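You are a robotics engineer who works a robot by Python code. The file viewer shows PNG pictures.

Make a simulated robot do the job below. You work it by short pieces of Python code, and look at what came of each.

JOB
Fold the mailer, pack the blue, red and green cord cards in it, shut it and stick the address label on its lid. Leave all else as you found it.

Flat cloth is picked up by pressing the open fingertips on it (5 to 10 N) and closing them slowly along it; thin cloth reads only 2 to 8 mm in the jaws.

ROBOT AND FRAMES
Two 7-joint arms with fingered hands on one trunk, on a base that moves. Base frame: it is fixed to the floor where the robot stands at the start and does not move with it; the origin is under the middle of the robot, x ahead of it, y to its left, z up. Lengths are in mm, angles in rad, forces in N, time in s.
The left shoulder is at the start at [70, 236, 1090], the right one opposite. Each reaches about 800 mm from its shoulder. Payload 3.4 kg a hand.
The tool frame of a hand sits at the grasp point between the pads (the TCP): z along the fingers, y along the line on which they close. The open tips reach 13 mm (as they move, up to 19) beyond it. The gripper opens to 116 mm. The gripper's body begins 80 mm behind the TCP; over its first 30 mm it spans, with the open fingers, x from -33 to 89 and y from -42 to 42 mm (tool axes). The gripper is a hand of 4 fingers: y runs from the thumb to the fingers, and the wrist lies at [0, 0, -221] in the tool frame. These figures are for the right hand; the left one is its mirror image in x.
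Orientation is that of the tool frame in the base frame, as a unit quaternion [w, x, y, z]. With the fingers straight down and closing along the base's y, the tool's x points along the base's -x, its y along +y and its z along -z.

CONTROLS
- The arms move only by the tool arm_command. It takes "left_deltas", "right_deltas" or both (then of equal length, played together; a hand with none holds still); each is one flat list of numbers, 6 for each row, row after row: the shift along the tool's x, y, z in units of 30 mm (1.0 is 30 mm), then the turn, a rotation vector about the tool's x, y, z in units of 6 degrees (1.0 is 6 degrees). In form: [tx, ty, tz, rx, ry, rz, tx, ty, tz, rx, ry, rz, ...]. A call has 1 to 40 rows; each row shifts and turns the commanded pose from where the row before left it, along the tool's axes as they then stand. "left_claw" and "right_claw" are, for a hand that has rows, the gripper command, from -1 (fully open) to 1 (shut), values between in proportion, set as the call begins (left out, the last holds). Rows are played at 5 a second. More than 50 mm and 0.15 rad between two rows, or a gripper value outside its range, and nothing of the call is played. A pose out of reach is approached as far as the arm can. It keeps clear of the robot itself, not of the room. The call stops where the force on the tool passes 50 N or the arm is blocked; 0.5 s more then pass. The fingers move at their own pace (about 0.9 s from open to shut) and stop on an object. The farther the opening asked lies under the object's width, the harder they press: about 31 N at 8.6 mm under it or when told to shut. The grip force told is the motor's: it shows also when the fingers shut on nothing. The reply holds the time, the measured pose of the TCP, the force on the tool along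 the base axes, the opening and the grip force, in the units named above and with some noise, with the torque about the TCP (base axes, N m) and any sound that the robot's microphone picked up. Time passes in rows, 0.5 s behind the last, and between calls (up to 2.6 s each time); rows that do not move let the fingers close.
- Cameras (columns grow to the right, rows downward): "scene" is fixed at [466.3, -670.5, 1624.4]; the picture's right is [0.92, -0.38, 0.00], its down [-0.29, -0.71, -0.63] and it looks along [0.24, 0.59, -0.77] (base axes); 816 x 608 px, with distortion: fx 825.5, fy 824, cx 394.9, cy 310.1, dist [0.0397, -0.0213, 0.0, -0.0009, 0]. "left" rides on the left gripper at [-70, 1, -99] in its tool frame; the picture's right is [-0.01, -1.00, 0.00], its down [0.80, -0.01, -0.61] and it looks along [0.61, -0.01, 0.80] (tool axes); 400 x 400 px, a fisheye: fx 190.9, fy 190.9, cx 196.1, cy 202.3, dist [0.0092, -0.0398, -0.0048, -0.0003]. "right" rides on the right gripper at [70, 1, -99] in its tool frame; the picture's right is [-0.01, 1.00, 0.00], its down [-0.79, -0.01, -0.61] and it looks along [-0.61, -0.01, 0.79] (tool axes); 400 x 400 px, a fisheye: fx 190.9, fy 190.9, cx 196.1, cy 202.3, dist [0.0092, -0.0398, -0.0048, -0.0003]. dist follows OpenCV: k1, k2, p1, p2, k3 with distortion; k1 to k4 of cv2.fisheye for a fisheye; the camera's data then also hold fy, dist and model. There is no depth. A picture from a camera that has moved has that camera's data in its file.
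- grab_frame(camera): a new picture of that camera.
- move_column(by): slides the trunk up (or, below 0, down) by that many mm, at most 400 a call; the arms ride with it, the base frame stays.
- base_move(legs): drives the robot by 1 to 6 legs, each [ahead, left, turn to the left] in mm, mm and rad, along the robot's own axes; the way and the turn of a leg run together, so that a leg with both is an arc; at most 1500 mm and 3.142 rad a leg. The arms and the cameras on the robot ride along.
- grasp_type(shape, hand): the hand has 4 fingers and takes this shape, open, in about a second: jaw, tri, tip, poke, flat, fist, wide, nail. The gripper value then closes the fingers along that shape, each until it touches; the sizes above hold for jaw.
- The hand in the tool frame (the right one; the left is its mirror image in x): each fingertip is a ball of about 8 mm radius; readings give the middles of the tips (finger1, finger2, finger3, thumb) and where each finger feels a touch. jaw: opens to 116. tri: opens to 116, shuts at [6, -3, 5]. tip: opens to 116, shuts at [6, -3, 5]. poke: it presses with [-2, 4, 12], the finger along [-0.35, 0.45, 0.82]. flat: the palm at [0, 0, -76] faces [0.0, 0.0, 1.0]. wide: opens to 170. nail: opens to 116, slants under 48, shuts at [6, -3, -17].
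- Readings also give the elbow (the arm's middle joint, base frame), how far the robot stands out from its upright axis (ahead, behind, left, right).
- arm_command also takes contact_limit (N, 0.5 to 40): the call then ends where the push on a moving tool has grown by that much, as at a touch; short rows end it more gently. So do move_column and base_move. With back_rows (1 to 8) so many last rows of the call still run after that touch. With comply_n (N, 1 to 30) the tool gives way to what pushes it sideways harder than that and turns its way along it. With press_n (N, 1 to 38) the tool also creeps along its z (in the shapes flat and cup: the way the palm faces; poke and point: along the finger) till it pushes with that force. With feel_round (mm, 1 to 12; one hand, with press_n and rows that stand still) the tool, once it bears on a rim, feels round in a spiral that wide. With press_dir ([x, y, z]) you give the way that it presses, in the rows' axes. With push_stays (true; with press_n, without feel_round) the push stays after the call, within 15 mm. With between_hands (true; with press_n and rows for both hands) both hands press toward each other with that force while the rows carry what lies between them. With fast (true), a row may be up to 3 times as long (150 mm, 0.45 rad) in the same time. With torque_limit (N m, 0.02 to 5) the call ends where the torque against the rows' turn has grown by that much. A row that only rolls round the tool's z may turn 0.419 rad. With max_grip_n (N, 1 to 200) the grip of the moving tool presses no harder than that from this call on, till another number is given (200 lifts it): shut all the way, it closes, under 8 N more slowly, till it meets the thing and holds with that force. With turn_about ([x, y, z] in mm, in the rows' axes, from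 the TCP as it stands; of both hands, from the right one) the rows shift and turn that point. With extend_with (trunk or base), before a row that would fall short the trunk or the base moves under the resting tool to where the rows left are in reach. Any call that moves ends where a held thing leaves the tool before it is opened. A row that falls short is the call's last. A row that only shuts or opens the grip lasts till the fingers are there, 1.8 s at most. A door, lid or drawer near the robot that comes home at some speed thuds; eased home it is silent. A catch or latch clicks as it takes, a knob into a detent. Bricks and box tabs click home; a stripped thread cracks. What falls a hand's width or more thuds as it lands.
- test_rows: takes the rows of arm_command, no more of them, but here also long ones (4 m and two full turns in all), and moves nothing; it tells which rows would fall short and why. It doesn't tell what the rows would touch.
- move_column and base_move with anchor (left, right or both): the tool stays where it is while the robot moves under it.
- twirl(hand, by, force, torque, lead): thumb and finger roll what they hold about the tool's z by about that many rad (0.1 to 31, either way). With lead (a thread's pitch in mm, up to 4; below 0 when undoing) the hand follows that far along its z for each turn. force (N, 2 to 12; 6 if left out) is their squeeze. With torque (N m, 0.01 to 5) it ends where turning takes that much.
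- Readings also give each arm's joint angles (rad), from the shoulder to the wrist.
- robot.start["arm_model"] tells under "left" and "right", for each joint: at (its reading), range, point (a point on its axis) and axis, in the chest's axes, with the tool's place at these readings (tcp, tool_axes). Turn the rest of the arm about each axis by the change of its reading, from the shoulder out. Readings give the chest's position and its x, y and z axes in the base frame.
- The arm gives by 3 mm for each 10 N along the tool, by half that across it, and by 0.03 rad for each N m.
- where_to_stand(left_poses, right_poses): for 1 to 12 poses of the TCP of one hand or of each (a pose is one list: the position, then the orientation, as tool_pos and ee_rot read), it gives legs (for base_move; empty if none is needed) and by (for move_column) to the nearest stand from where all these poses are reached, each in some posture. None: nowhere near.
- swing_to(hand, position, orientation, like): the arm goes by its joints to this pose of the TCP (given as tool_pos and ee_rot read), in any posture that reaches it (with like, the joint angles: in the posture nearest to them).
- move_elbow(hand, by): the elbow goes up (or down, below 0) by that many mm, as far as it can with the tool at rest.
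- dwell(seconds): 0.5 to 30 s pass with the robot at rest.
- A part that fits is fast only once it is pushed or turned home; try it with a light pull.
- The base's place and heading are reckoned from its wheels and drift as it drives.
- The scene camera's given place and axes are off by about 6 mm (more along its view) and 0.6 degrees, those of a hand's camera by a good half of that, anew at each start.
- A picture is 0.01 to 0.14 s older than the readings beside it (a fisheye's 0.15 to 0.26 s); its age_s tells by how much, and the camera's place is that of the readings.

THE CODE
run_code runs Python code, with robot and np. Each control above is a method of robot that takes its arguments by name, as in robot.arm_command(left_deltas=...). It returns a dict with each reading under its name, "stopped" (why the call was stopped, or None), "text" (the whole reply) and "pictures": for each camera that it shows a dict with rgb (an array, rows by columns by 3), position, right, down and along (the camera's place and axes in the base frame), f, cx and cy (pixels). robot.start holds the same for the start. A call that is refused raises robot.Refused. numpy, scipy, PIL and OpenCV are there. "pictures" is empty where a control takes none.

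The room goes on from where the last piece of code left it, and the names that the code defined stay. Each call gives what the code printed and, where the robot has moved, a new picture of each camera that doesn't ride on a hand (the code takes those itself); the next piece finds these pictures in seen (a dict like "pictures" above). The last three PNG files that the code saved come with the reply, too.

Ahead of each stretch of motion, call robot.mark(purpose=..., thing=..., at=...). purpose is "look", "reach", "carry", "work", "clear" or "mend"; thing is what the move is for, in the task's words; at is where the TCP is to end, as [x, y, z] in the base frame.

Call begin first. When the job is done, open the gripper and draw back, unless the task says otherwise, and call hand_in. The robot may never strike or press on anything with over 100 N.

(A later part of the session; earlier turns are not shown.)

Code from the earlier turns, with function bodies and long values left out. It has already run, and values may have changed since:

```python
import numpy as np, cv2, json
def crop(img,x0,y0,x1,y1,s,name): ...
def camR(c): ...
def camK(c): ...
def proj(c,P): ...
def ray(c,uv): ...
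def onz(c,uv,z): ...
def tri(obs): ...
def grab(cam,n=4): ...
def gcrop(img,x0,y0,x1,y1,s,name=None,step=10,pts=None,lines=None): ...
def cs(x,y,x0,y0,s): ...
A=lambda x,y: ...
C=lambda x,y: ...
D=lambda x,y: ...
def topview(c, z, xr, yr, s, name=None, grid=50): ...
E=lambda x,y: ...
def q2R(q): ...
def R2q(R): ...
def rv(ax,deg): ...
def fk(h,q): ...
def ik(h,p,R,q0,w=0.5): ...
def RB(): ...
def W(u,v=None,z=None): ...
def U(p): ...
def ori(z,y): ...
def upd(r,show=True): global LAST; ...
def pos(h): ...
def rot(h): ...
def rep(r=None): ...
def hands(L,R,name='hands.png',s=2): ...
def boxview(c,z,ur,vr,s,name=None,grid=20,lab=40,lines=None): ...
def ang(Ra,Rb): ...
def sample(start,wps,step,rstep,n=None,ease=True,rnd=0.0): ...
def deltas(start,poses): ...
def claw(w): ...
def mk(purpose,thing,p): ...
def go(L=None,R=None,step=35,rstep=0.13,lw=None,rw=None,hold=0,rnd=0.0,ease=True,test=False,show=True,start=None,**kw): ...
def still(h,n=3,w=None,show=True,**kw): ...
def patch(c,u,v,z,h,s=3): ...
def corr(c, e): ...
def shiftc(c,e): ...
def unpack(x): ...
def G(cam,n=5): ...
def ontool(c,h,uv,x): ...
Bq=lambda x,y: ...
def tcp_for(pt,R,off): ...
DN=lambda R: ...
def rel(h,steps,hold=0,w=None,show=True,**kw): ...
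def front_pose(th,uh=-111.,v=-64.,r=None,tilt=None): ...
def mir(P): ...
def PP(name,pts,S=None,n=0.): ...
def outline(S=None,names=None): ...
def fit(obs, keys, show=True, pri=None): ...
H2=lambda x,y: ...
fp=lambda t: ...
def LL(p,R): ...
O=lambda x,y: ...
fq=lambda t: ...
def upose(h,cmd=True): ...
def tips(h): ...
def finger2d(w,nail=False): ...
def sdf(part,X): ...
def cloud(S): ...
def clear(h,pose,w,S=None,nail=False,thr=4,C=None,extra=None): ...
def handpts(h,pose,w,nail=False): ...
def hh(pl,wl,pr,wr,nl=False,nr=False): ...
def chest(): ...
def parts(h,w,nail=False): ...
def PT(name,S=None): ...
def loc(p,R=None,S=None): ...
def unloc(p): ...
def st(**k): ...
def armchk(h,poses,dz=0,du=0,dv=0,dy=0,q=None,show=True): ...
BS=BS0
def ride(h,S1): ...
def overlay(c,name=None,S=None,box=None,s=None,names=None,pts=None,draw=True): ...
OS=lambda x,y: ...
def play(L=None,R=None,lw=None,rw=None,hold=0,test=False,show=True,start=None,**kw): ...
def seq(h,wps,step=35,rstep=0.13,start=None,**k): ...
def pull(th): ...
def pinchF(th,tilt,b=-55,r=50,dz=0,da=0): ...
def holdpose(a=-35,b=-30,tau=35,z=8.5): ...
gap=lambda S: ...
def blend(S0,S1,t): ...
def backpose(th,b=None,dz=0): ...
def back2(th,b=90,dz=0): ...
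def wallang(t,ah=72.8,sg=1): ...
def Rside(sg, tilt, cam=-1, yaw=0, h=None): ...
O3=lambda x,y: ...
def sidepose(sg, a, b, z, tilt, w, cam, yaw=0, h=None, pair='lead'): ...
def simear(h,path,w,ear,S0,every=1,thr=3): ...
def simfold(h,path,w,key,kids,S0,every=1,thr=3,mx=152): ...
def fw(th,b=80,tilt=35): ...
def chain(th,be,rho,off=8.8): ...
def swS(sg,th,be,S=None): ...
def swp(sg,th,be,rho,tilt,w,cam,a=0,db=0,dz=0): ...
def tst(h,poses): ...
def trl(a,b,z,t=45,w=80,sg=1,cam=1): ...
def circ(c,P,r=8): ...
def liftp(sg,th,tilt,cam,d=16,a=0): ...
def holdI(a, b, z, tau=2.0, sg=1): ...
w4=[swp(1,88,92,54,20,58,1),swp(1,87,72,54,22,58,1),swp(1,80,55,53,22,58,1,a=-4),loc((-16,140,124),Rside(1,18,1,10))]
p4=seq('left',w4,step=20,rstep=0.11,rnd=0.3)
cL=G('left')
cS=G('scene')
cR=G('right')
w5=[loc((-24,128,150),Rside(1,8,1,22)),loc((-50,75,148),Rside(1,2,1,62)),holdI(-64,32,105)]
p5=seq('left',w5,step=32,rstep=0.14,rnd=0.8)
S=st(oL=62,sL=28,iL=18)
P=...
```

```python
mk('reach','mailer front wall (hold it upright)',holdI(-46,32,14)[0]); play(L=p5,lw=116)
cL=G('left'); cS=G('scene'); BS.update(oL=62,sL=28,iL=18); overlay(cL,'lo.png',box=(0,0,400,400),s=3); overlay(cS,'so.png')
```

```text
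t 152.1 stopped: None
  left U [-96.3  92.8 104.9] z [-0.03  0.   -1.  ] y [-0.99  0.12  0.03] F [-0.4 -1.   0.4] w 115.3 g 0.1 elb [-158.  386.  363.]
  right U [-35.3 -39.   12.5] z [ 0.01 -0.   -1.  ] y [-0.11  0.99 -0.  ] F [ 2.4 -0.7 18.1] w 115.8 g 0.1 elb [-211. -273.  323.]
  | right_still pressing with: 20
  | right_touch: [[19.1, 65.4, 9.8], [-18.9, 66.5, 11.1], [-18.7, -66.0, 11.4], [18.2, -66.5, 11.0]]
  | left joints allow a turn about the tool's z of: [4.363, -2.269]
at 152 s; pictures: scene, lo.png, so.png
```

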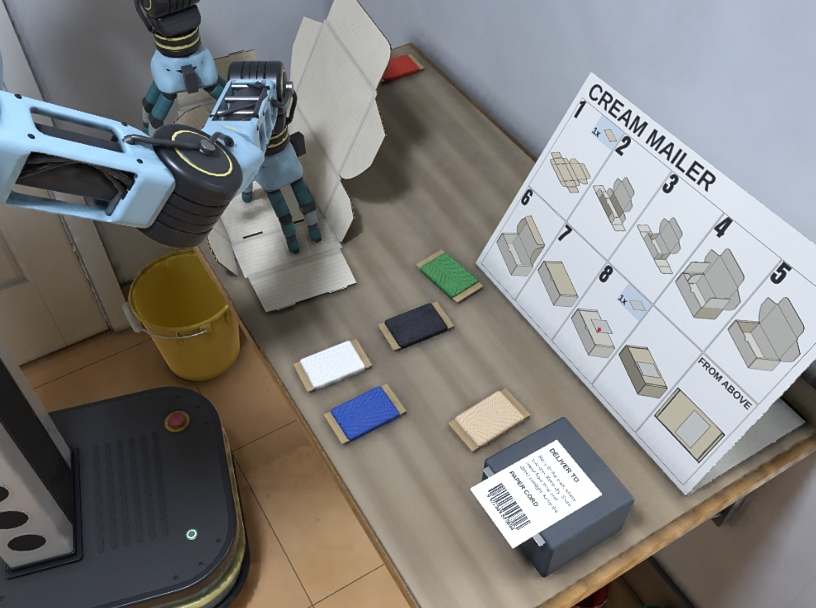

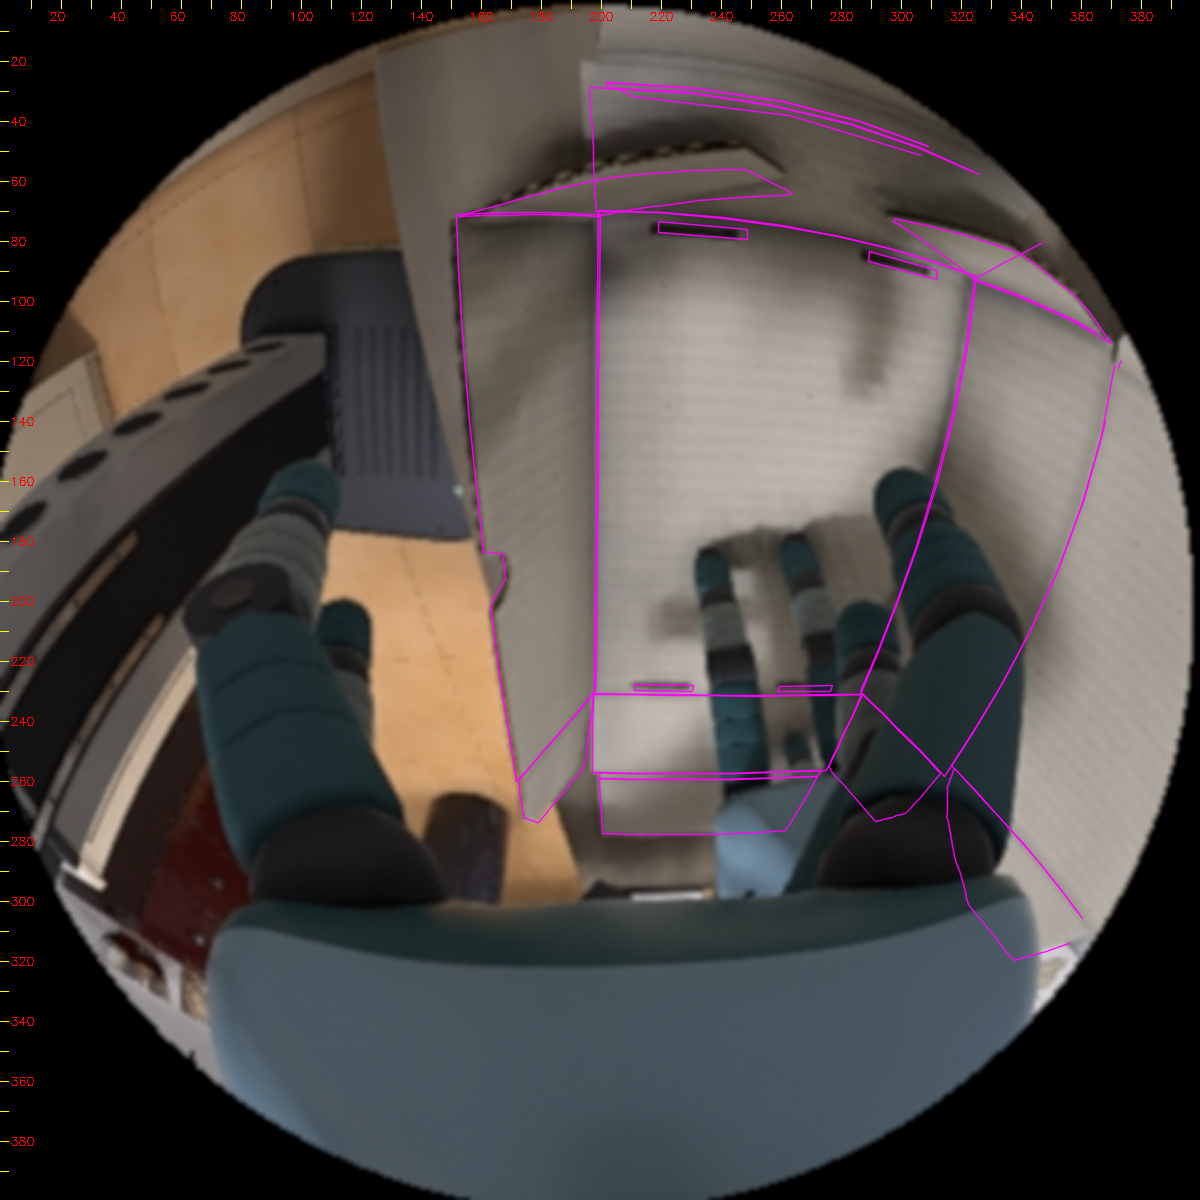

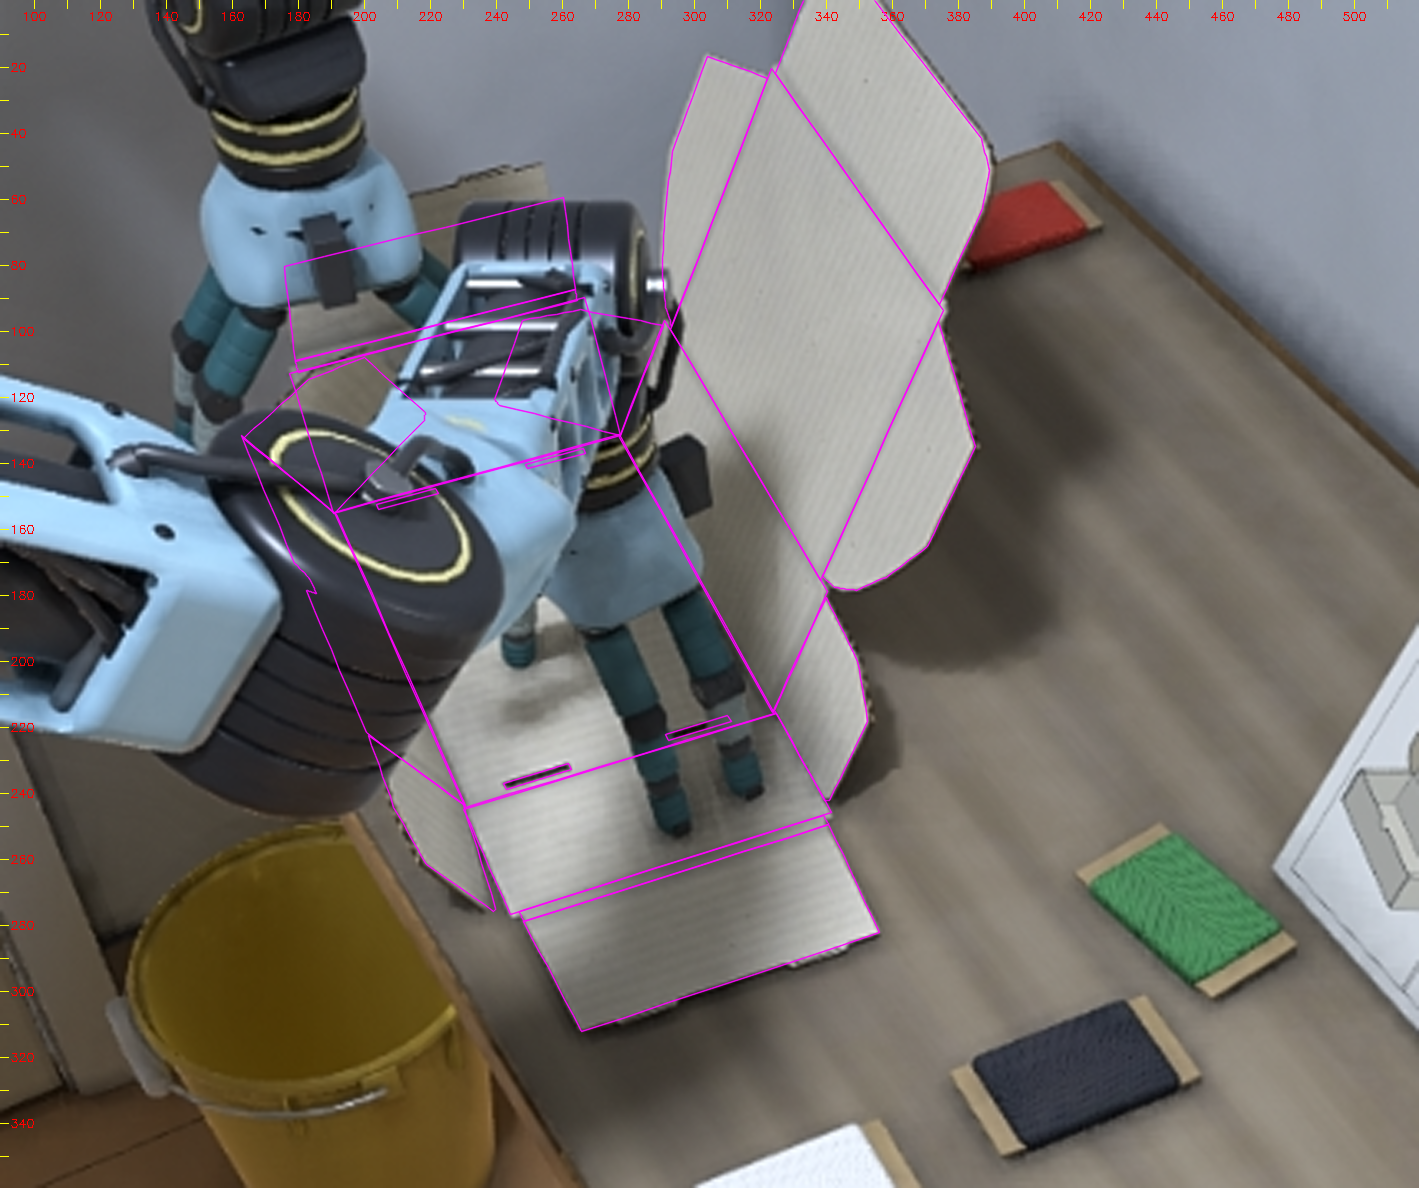

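```python
BS.update(oL=55,sL=20,iL=14)
fit([(cS,OS(542,163),'iL',(66,253.5)),(cL,O3(582,62),'oL',(-73.5,179)),(cL,O3(742,146),'eFL',(-122,175)),(cL,O3(783,173),'eFL',(-76,174.5)),(cL,O3(886,212),'eBL',(76,174.5)),(cL,O3(455,216),'F',(-139.7,108.5)),(cL,O3(1113,345),'B',(141,108.5))],['oL','sL','eFL','eBL','F','B'])
w6=[holdI(-62,40,82),holdI(-57,46,58),holdI(-51,48,36),holdI(-47,48,22),holdI(-46.5,48,16)]
S=st(F=87)
for P in w6: print(clear('left',P,116,S,thr=5)[:3],hh(P,116,upose('right',False),116))
mk('work','mailer front wall (hold it upright)',holdI(-46.5,48,13)[0]); play(L=w6)
still('left',3,press_n=28,push_stays=True,press_dir=DN(upose('left')[1]))
print(unloc(tips('left')).round(1))
cL=G('left'); cS=G('scene'); cR=G('right'); BS.update(F=87); overlay(cL,'lo.png',box=(0,0,400,400),s=3); overlay(cS,'so.png'); overlay(cR,'ro.png',box=(0,0,400,400),s=3)
```

```text
{'oL': 51.8, 'sL': 21.9, 'eFL': 74.5, 'eBL': 78.3, 'F': 60.1, 'B': 65.8} [0.8 2.  0.7 1.3 0.2 0.6 1.2]
[] (43.3, 'f2p')
[] (40.9, 'f2m')
[] (37.6, 'f2m')
[(4.7, 'F', 'f1p'), (4.7, 'F', 'f2p')] (36.4, 'f2d')
[(-0.1, 'base', 'f3d'), (-0.1, 'base', 'thd'), (0.7, 'F', 'f1p')] (36.0, 'f2d')
t 153.6 stopped: None
  left U [-76.4 105.2  18.9] z [-0.04  0.   -1.  ] y [-0.99  0.12  0.04] F [-2.9  0.6 10.5] w 115.4 g 0.1 elb [-164.  376.  342.]
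  right U [-35.5 -38.8  12.8] z [ 0.01 -0.   -1.  ] y [-0.11  0.99 -0.  ] F [ 3.5 -0.1 20.5] w 116.0 g 0.1 elb [-212. -269.  325.]
  | left_touch: [[-19.0, 43.2, -47.0], [18.8, 43.2, -46.3], -, -]
  | right_still pressing with: 20
  | right_touch: [[18.7, 66.9, 10.7], [-19.4, 66.5, 11.9], [-18.8, -66.2, 10.4], [19.2, -66.6, 11.7]]
  | left joints allow a turn about the tool's z of: [4.363, -2.443]
t 155.2 stopped: None
  left U [-76.2 105.6  12.3] z [-0.01 -0.   -1.  ] y [-0.99  0.12  0.01] F [-4.8  2.6 17.9] w 115.8 g 0.1 elb [-166.  376.  338.]
  right U [-36.3 -37.5  11.6] z [ 0.01 -0.   -1.  ] y [-0.11  0.99 -0.  ] F [ 4.1 -1.8 19.4] w 114.3 g 0.0 elb [-210. -272.  326.]
  | left_mean force: [-4.13, 0.45, 14.16]
  | left_still pressing with: 28
  | left_touch: [[-19.0, 34.4, -55.9], [19.1, 35.1, -56.0], [19.4, -66.4, 10.5], [-18.8, -67.1, 9.8]]
  | right_mean force: [3.72, -0.59, 18.33]
  | right_still pressing with: 20
  | right_touch: [[19.0, 65.6, 8.8], [-19.2, 65.9, 11.3], [-18.7, -65.8, 10.7], [18.8, -66.1, 9.3]]
  | left joints allow a turn about the tool's z of: [4.363, -2.443]
[[-112.6   67.2    8.5]
 [-112.6   28.1    7.7]
 [  19.4   29.     7.9]
 [  20.6   66.7    7.2]]
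at 155 s; pictures: scene, lo.png, so.png, ro.png
```

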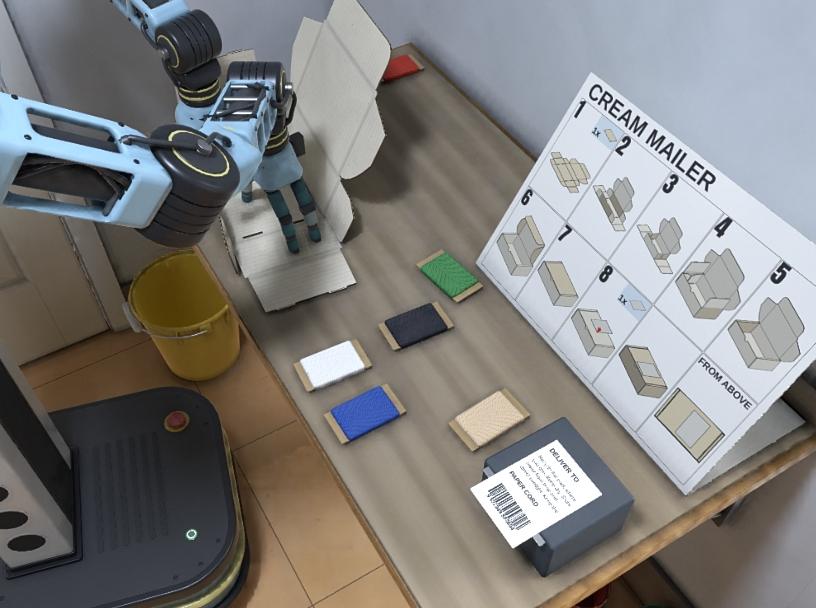

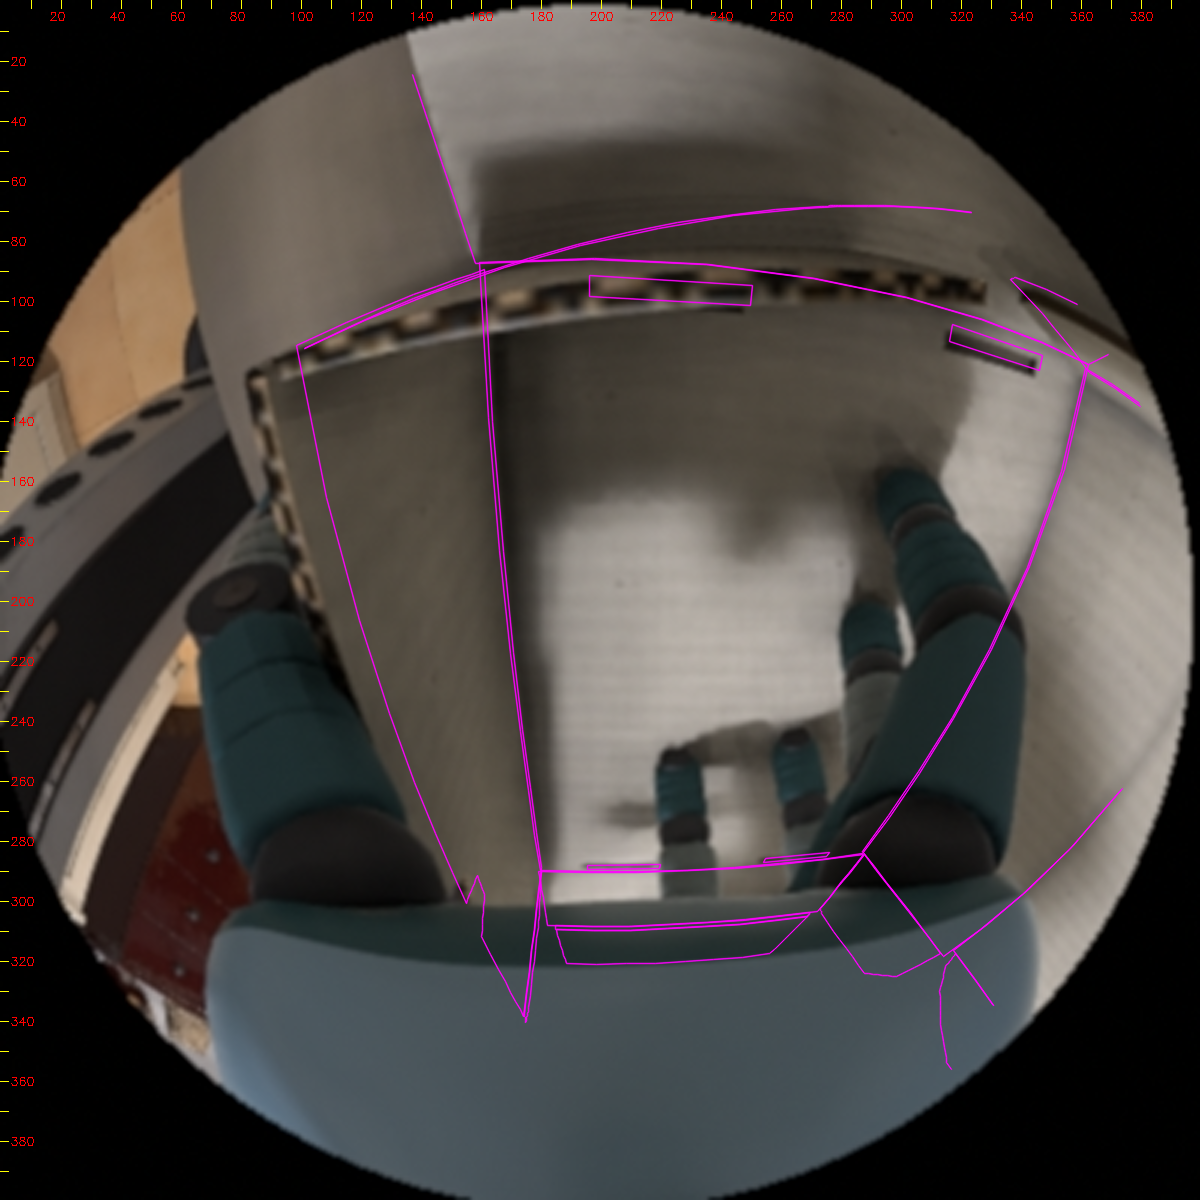

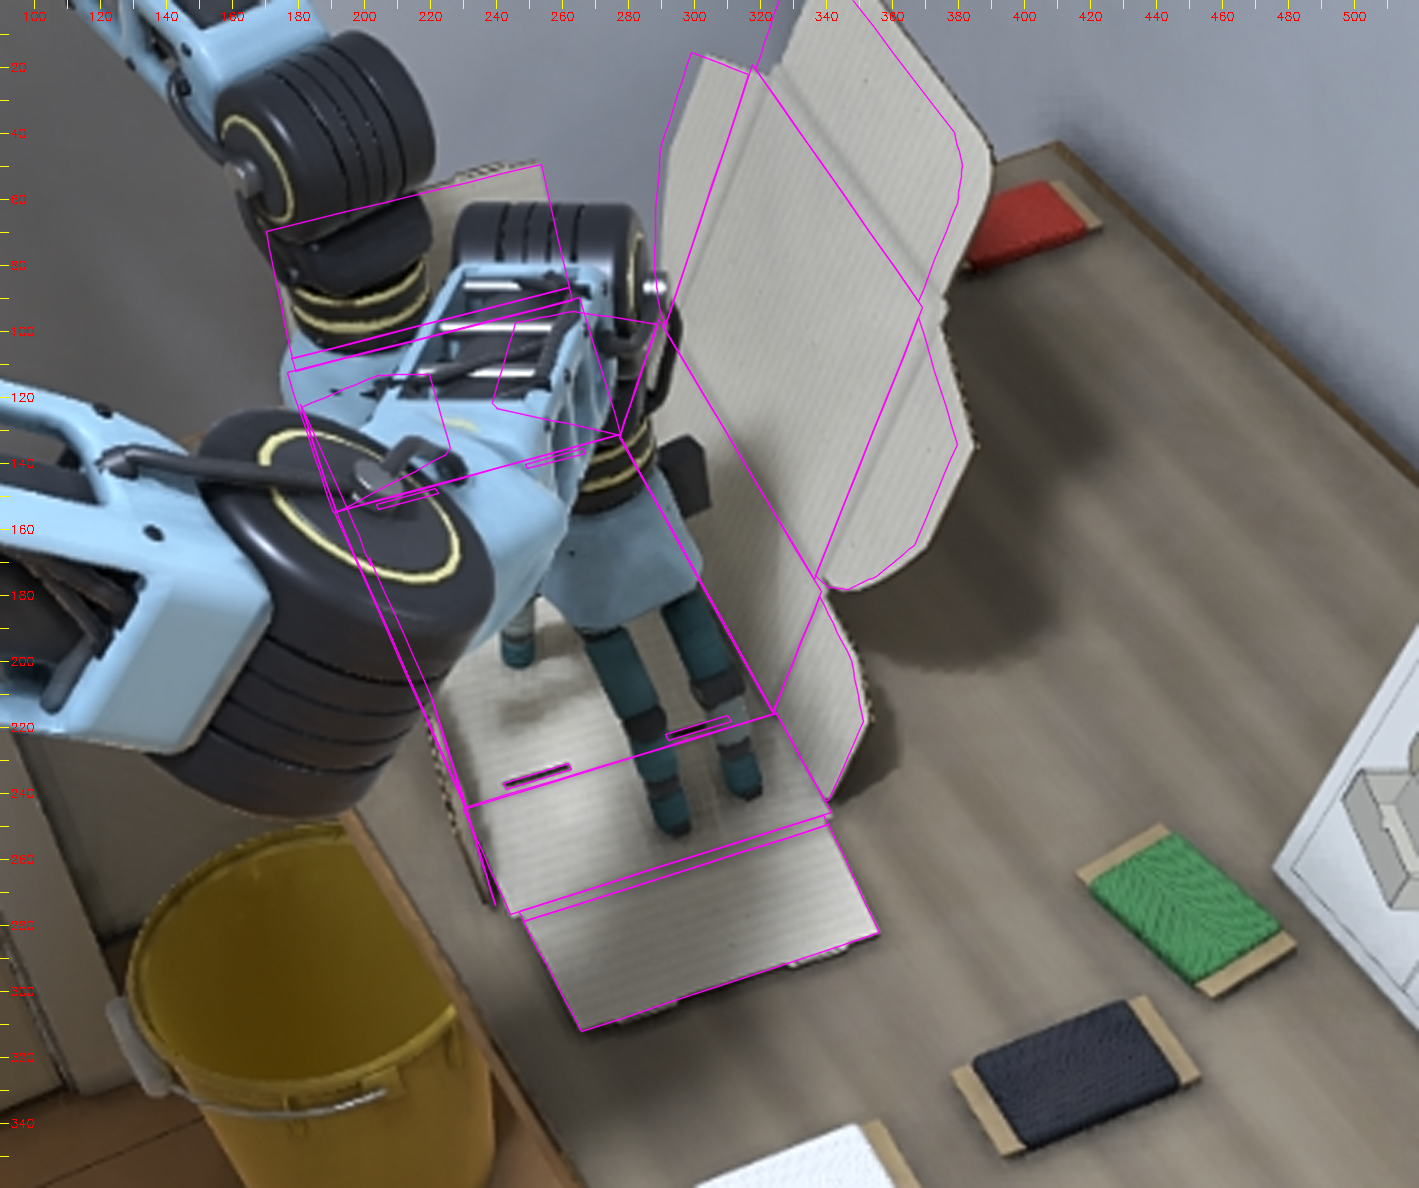

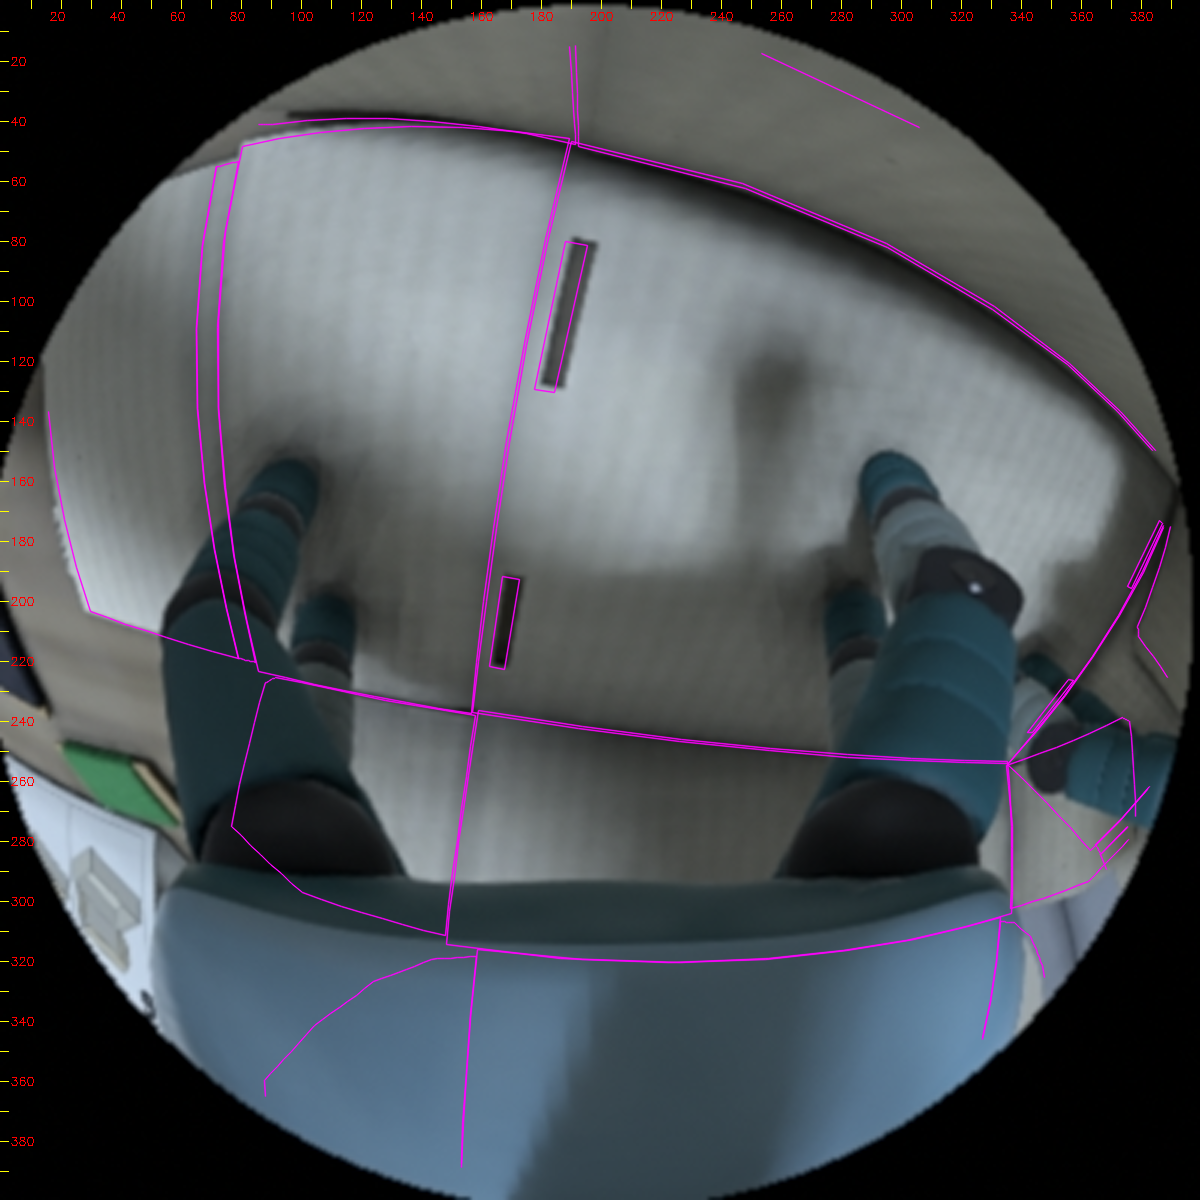

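```python
BS.update(F=84,B=63,eFR=-8,eFL=82,u=-35.0,v=53.2)
def cardcloud(c,yaw,L=92,Wd=54,H=11):
    g=np.array([(x,y,z) for x in np.linspace(-L/2,L/2,24) for y in np.linspace(-Wd/2,Wd/2,14) for z in (H,)])
    return g@rv((0,0,1),yaw).T+np.array([c[0],c[1],0])
cS=G('scene',8)
boxview(cS,8,(-180,220),(-480,-180),3,'a.png')
ld=lambda a,b,z,t=60,w=8:sidepose(-1,a,-b,z,t,w,-1)
wa=[loc((14,-100,32),rv((0,0,1),8)@Rside(-1,4,-1)),loc((30,-160,62),Rside(-1,25,-1)),ld(75,205,62,52),ld(128,196,52),ld(132,156,43)]
wq=[ld(*x) for x in ((100,152,41),(72,143,41),(48,130,42),(33,118,43),(25,100,43),(23,86,42))]
for dz in (0,-90): print(dz); armchk('right',wa+wq[-1:],dz=dz)
armchk('left',[upose('left',False),swp(1,90,180,36,0,8,1),swp(1,90,90,55,20,58,1),swp(1,55,35,55,35,58,1)],dz=-90)
```

```text
0
  e 0.0 [ 0.91  0.05 -1.53  1.24  0.98 -1.32 -0.62] elb [-215. -296.  328.] wr [-32. -63. 253.]
  e 0.0 [ 0.81  0.44 -1.31  1.5   1.21 -1.11 -0.78] elb [-265. -393.  322.] wr [ -35. -202.  263.]
  e 0.0 [ 0.63  0.41 -0.9   1.05  1.72 -1.15 -1.6 ] elb [-290. -383.  295.] wr [  -6. -344.  192.]
  e 9.1 [ 0.88  0.03 -0.74  0.2   1.78 -1.29 -2.05] elb [-210. -302.  337.] wr [  35. -353.  162.]
  e 13.8 [ 0.86 -0.04 -0.67  0.2   1.69 -1.22 -2.03] elb [-208. -283.  334.] wr [  38. -313.  156.]
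  e 0.0 [ 0.4   0.2  -0.8   1.12  1.56 -1.04 -1.59] elb [-318. -321.  252.] wr [ -46. -236.  145.]
-90
  e 0.0 [ 1.03  0.11 -1.44  1.47  1.07 -1.52 -0.53] elb [-200. -317.  266.] wr [-32. -63. 253.]
  e 0.0 [ 0.89  0.49 -1.2   1.71  1.25 -1.3  -0.65] elb [-258. -409.  254.] wr [ -35. -202.  263.]
  e 0.0 [ 0.66  0.55 -0.86  1.38  1.7  -1.21 -1.33] elb [-300. -417.  223.] wr [  -6. -344.  192.]
  e 0.0 [ 0.78  0.3  -0.8   0.88  1.8  -1.3  -1.62] elb [-250. -367.  229.] wr [  46. -357.  155.]
  e 0.0 [ 0.79  0.21 -0.83  0.82  1.78 -1.24 -1.62] elb [-238. -343.  228.] wr [  54. -318.  146.]
  e 0.0 [ 0.5   0.39 -0.92  1.49  1.6  -1.   -1.26] elb [-315. -373.  183.] wr [ -46. -236.  145.]
  e 0.0 [ 0.59  1.06 -1.16  2.23 -2.19  1.47  1.24] elb [-161.  395.  280.] wr [-74. 106. 234.]
  e 0.0 [ 0.74  1.23 -1.17  2.15 -2.    1.39 -0.53] elb [-165.  421.  325.] wr [-22. 160. 259.]
  e 0.0 [ 0.72  1.43 -1.11  2.17 -1.63  1.06 -0.77] elb [-195.  447.  364.] wr [-16. 215. 282.]
  e 0.0 [ 0.81  1.74 -1.29  1.92 -0.93  0.99 -1.58] elb [-251.  469.  421.] wr [  2. 372. 282.]
at 155 s; pictures: a.png
```

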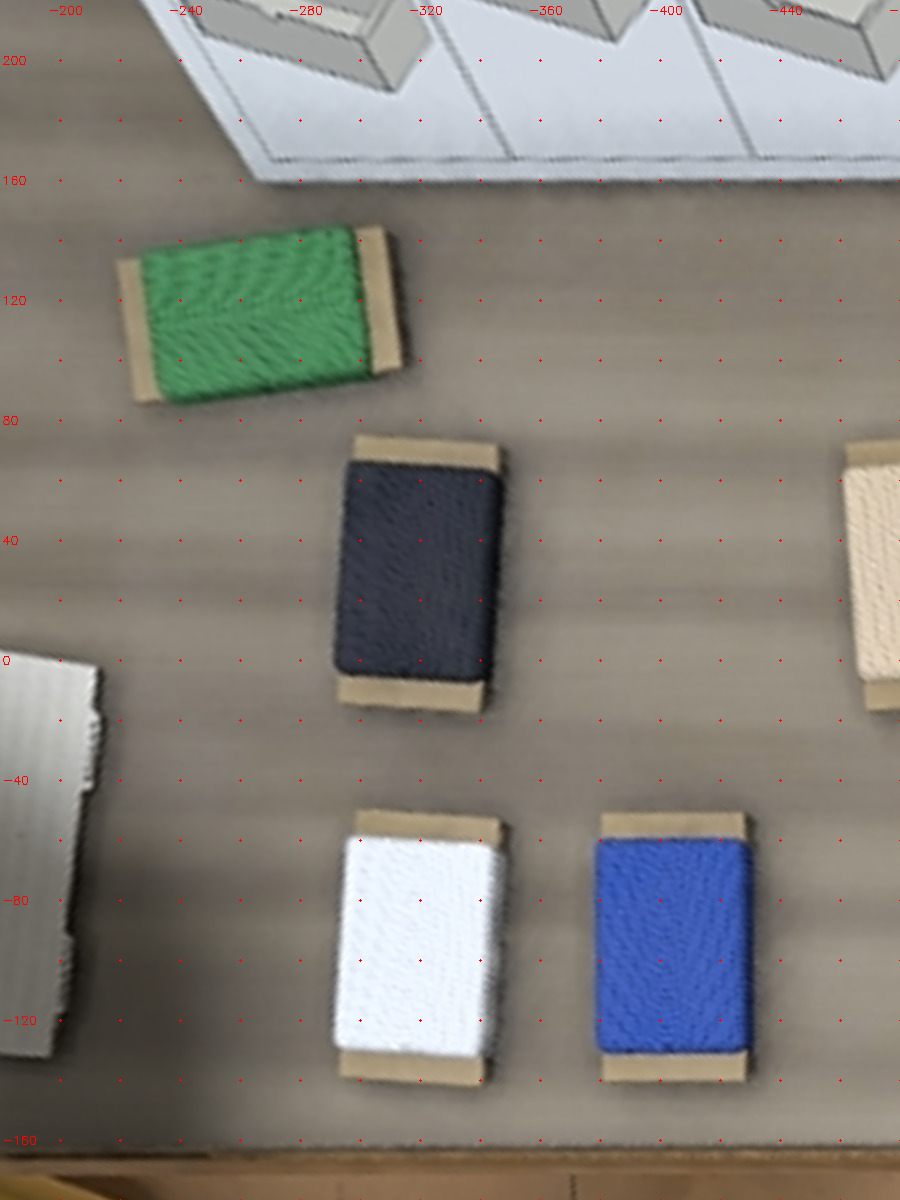

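```python
EX={'green':cardcloud((115.3,-266.6),97.3),'black':cardcloud((29,-320),-3),'white':cardcloud((-95.7,-320),-3),'blue':cardcloud((-95.7,-404.3),0)}
pa=seq('right',wa,step=33,rstep=0.13,rnd=0.5); pq=seq('right',wq,step=15,rnd=0.6,start=wa[-1])
for i,P in enumerate(pa): print(i,unloc(P[0]).round(),clear('right',P,max(8,116-26*i),BS,thr=8,extra=EX)[:3],hh(upose('left',False),116,P,max(8,116-26*i)))
for B in (58,72): simfold('right',pq,8,'eBR',['eBR'],st(B=B))
print([clear('right',P,8,BS,thr=12,C=EX)[:1] for P in pq[:3]])
```

```text
0 [ 12. -95.  20.] [(3.4, 'oR', 'thd'), (3.5, 'oR', 'f3d'), (5.5, 'table', 'f3d')] (38.6, 'f2d')
1 [  17. -111.   37.] [] (55.4, 'f1p')
2 [  22. -130.   47.] [] (81.0, 'f1p')
3 [  27. -149.   56.] [] (109.9, 'f1p')
4 [  35. -166.   61.] [] (139.4, 'f1p')
5 [  46. -181.   60.] [] (164.0, 'f1p')
6 [  58. -195.   58.] [] (187.0, 'f1m')
7 [  70. -210.   56.] [] (206.6, 'f1d')
8 [  92. -213.   52.] [] (220.0, 'f1d')
9 [ 120. -206.   45.] [] (223.4, 'f1d')
10 [ 130. -182.   39.] [(6.2, 'eBR', 'f1d')] (204.8, 'f1d')
11 [ 132. -166.   35.] [(5.1, 'eBR', 'f1d'), (7.3, 'eBR', 'f1m')] (191.6, 'f1d')
0 [ 125. -165.   35.] eBR 10 ('eBR', 'f1d') []
1 [ 111. -164.   34.] eBR 26 ('eBR', 'f1m') []
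2 [  97. -161.   33.] eBR 40 ('eBR', 'f1m') []
3 [  83. -157.   33.] eBR 50 ('eBR', 'f1m') []
4 [  70. -152.   33.] eBR 62 ('eBR', 'f1d') []
5 [  58. -145.   34.] eBR 72 ('eBR', 'f1d') []
6 [  45. -138.   34.] eBR 82 ('eBR', 'f1d') []
7 [  35. -129.   35.] eBR 90 ('eBR', 'f2d') []
8 [  28. -117.   35.] eBR 104 ('eBR', 'f2d') []
9 [  24. -103.   35.] eBR 118 ('eBR', 'f2d') []
10 [ 23. -96.  34.] eBR 126 ('eBR', 'f2d') []
0 [ 125. -165.   35.] eBR 0 None []
1 [ 111. -164.   34.] eBR 10 ('eBR', 'f1m') []
2 [  97. -161.   33.] eBR 26 ('eBR', 'f1m') []
3 [  83. -157.   33.] eBR 42 ('eBR', 'f1d') []
4 [  70. -152.   33.] eBR 56 ('eBR', 'f1d') []
5 [  58. -145.   34.] eBR 70 ('eBR', 'f1d') []
6 [  45. -138.   34.] eBR 80 ('eBR', 'f1d') []
7 [  35. -129.   35.] eBR 90 ('eBR', 'f1d') []
8 [  28. -117.   35.] eBR 108 ('eBR', 'f2d') []
9 [  24. -103.   35.] eBR 122 ('eBR', 'f2d') []
10 [ 23. -96.  34.] eBR 130 ('eBR', 'f2d') []
[[], [], []]
at 155 s; pictures: none, as the robot has not moved
```

```python
ld=lambda a,b,z,t=60,w=8,y=0:sidepose(-1,a,-b,z,t,w,-1,yaw=y)
wa=[loc((14,-100,32),rv((0,0,1),9)@Rside(-1,4,-1)),loc((26,-140,58),rv((0,0,1),6)@Rside(-1,17,-1)),ld(75,205,62,50,y=6),ld(130,196,52,y=9),ld(134,158,42,y=9)]
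mk('reach','mailer back right ear',wa[-1][0])
play(R=seq('right',wa[:2],step=28,rstep=0.12,ease=False))
upd(robot.grasp_type(shape='jaw',hand='right'),False)
upd(robot.move_column(by=-90,anchor='both'))
pa=seq('right',wa[2:],step=33,rstep=0.13,rnd=0.5)
for i,P in enumerate(pa): print(i,unloc(P[0]).round(),clear('right',P,max(8,116-26*i),BS,thr=8,extra=EX)[:3])
res=tst('right',pa); print(res)
if res.startswith('every'): play(R=pa,rw=8)
cS=G('scene'); cR=G('right'); overlay(cS,'so.png'); overlay(cR,'ro.png',box=(0,0,400,400),s=3)
```

```text
t 157.3 stopped: None
  left U [-74.8 104.4  10.3] z [ 0.01 -0.01 -1.  ] y [-0.99  0.11 -0.01] F [-5.   3.  26.4] w 115.3 g 0.1 elb [-168.  376.  338.]
  right U [-25.2 -90.3  55.4] z [ 0.    0.28 -0.96] y [0.01 0.96 0.28] F [-0.7 -0.8 -0.3] w 115.1 g 0.1 elb [-237. -366.  321.]
  | left_still pressing with: 28
  | left_touch: [[-19.2, 32.1, -58.1], [19.2, 31.5, -58.5], [19.3, -65.4, 10.2], [-18.4, -67.8, 9.9]]
  | right joints allow a turn about the tool's z of: [4.189, -2.269]
t 160.5 stopped: None
  left U [-74.8 103.8  10.9] z [ 0.01 -0.01 -1.  ] y [-0.99  0.11 -0.01] F [-3.5  3.2 27.6] w 115.1 g 0.1 elb [-161.  395.  283.]
  right U [-25.4 -89.2  58.1] z [ 0.    0.29 -0.96] y [0.01 0.96 0.29] F [ 0.2  0.2 -0.4] w 115.1 g 0.0 elb [-224. -382.  266.]
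  | left_still pressing with: 28
  | left_touch: [[-19.1, 67.2, 11.2], [18.9, 66.3, 12.0], [18.0, -67.1, 10.4], [-18.8, -67.0, 9.7]]
0 [  31. -148.   58.] []
1 [  42. -164.   57.] []
2 [  52. -180.   57.] []
3 [  62. -196.   57.] []
4 [  74. -211.   56.] []
5 [  96. -213.   52.] []
6 [ 124. -206.   45.] []
7 [ 134. -183.   38.] []
8 [ 136. -168.   34.] [(7.4, 'table', 'f3p'), (7.5, 'table', 'thp')]
every row is in reach
t 163.1 stopped: None
  left U [-74.6 103.6  10.7] z [ 0.01 -0.   -1.  ] y [-0.99  0.11 -0.01] F [-4.2  2.  28.1] w 115.2 g 0.0 elb [-161.  396.  281.]
  right U [  78.9 -131.1   32.4] z [-0.03  0.86 -0.5 ] y [-0.02  0.5   0.86] F [ 0.4 -0.8  0.5] w 7.7 g 0.0 elb [-181. -291.  279.]
  | left_still pressing with: 28
  | left_touch: [[-19.3, 65.8, 11.4], [19.1, 67.1, 10.6], [18.9, -66.5, 9.5], [-19.2, -68.0, 10.3]]
  | right joints allow a turn about the tool's z of: [0.0, 0.0]
at 163 s; pictures: scene, so.png, ro.png
```

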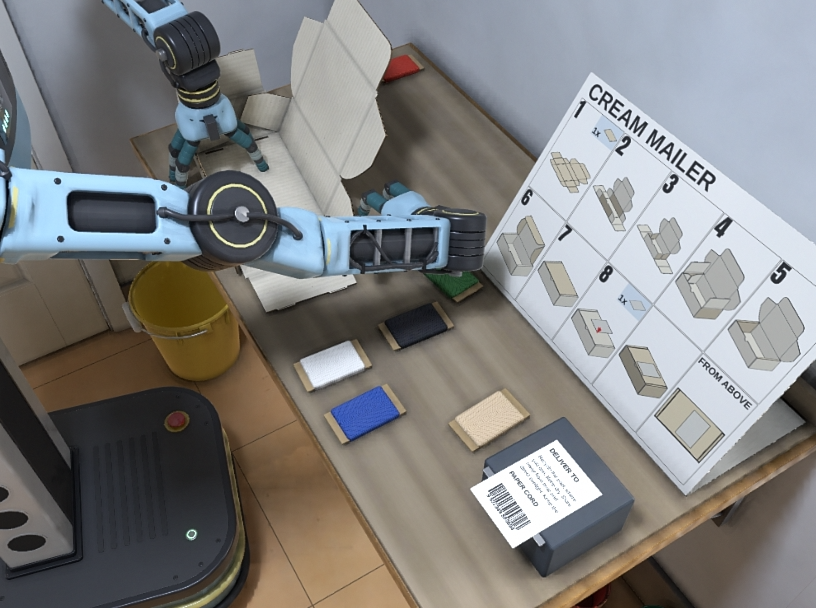

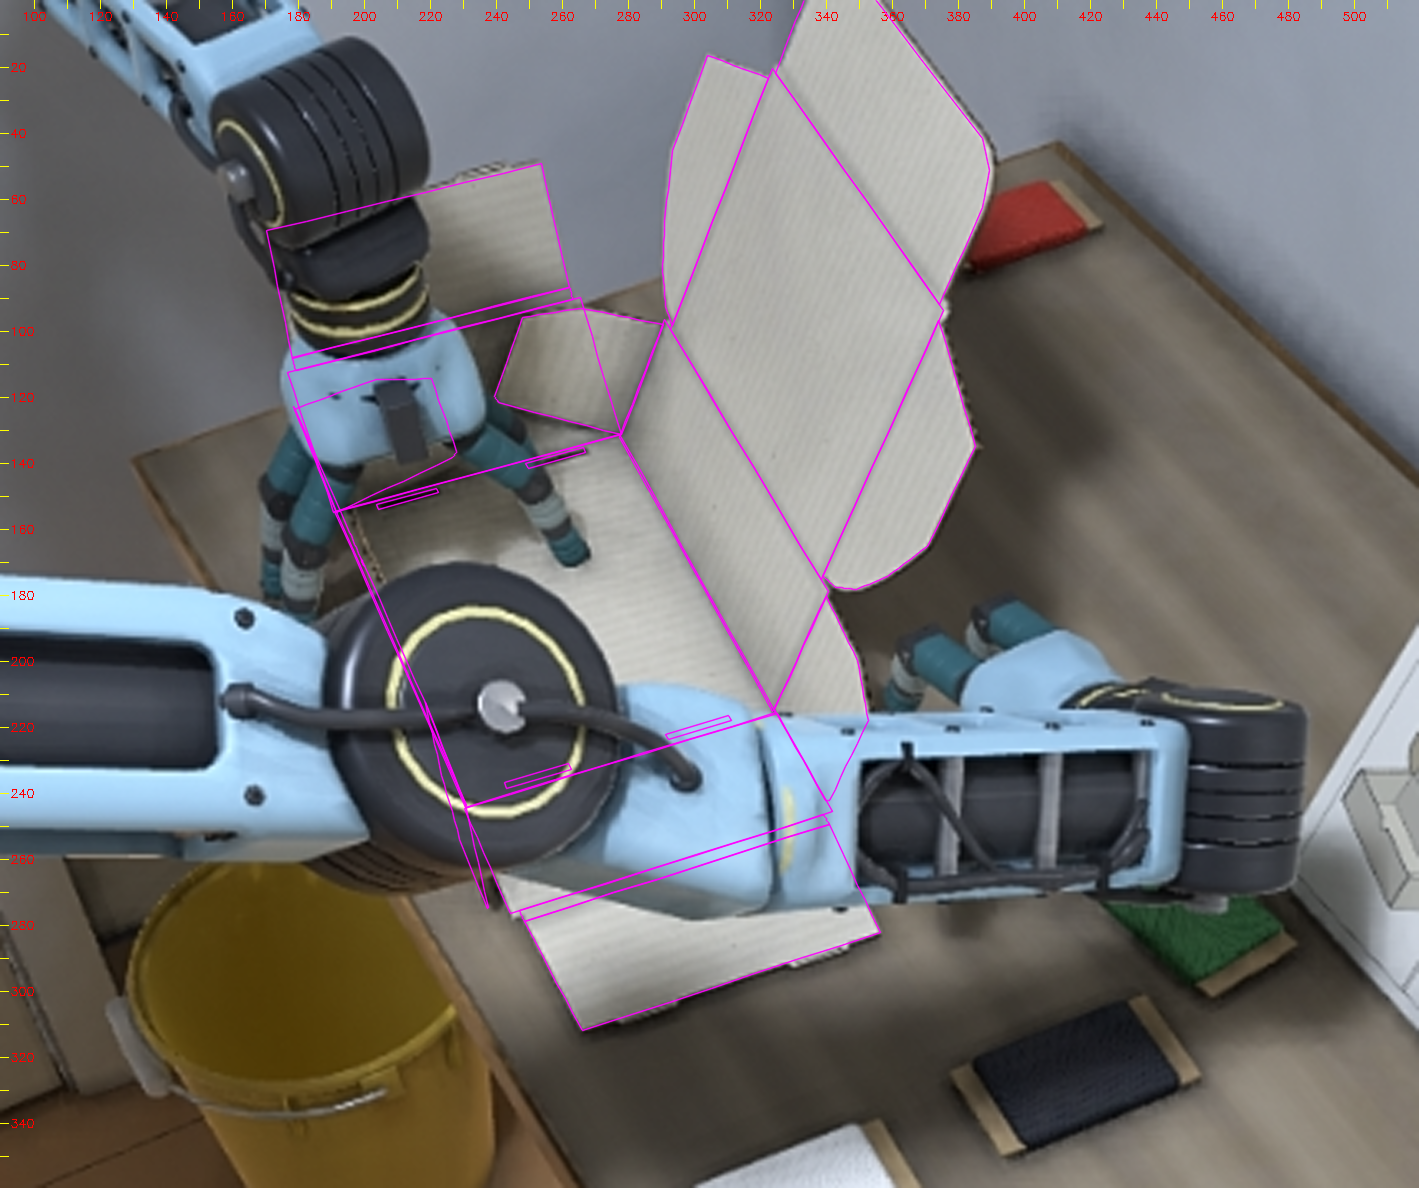

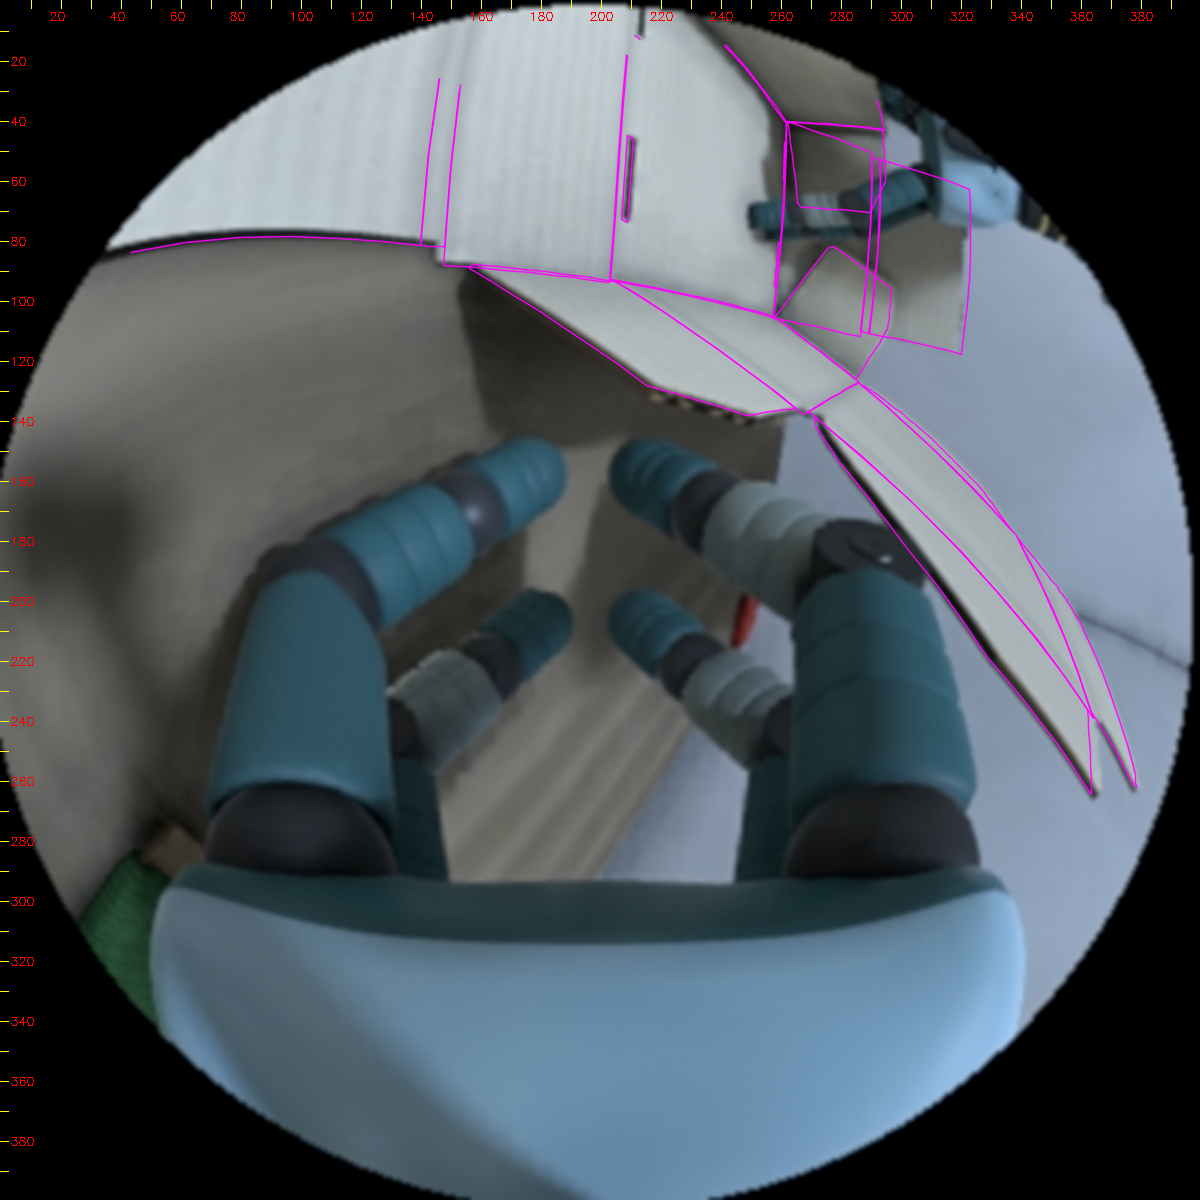

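```python
BS['F']=90
wq=[ld(a,b,z,y=y) for a,b,z,y in ((104,156,41,9),(86,152,41,8),(68,144,41,6))]
pq=seq('right',wq,step=15,rnd=0.5); print(tst('right',pq))
mk('work','mailer back right ear',pq[-1][0]); play(R=pq)
cS=G('scene'); cR=G('right'); S=st(eBR=58,B=72); overlay(cS,'so.png',S=S); overlay(cR,'ro.png',S=S,box=(0,0,400,400),s=3)
```

```text
every row is in reach
t 165.8 stopped: None
  left U [-74.5 103.5  10.8] z [ 0.01 -0.01 -1.  ] y [-0.99  0.11 -0.01] F [-3.6  3.  27.1] w 114.8 g 0.1 elb [-161.  392.  277.]
  right U [  17.5 -107.    34.3] z [ 0.    0.87 -0.5 ] y [0.   0.5  0.87] F [ 0.9 -1.7 -0.5] w 7.8 g 0.2 elb [-268. -379.  216.]
  | left_still pressing with: 28
  | left_touch: [[-18.5, 65.4, 10.8], [19.1, 66.4, 11.1], [17.9, -66.6, 9.9], [-18.6, -67.3, 11.3]]
  | right_touch: [[23.0, 12.0, 13.7], -, -, -]
  | right joints allow a turn about the tool's z of: [4.712, -1.396]
at 166 s; pictures: scene, so.png, ro.png
```

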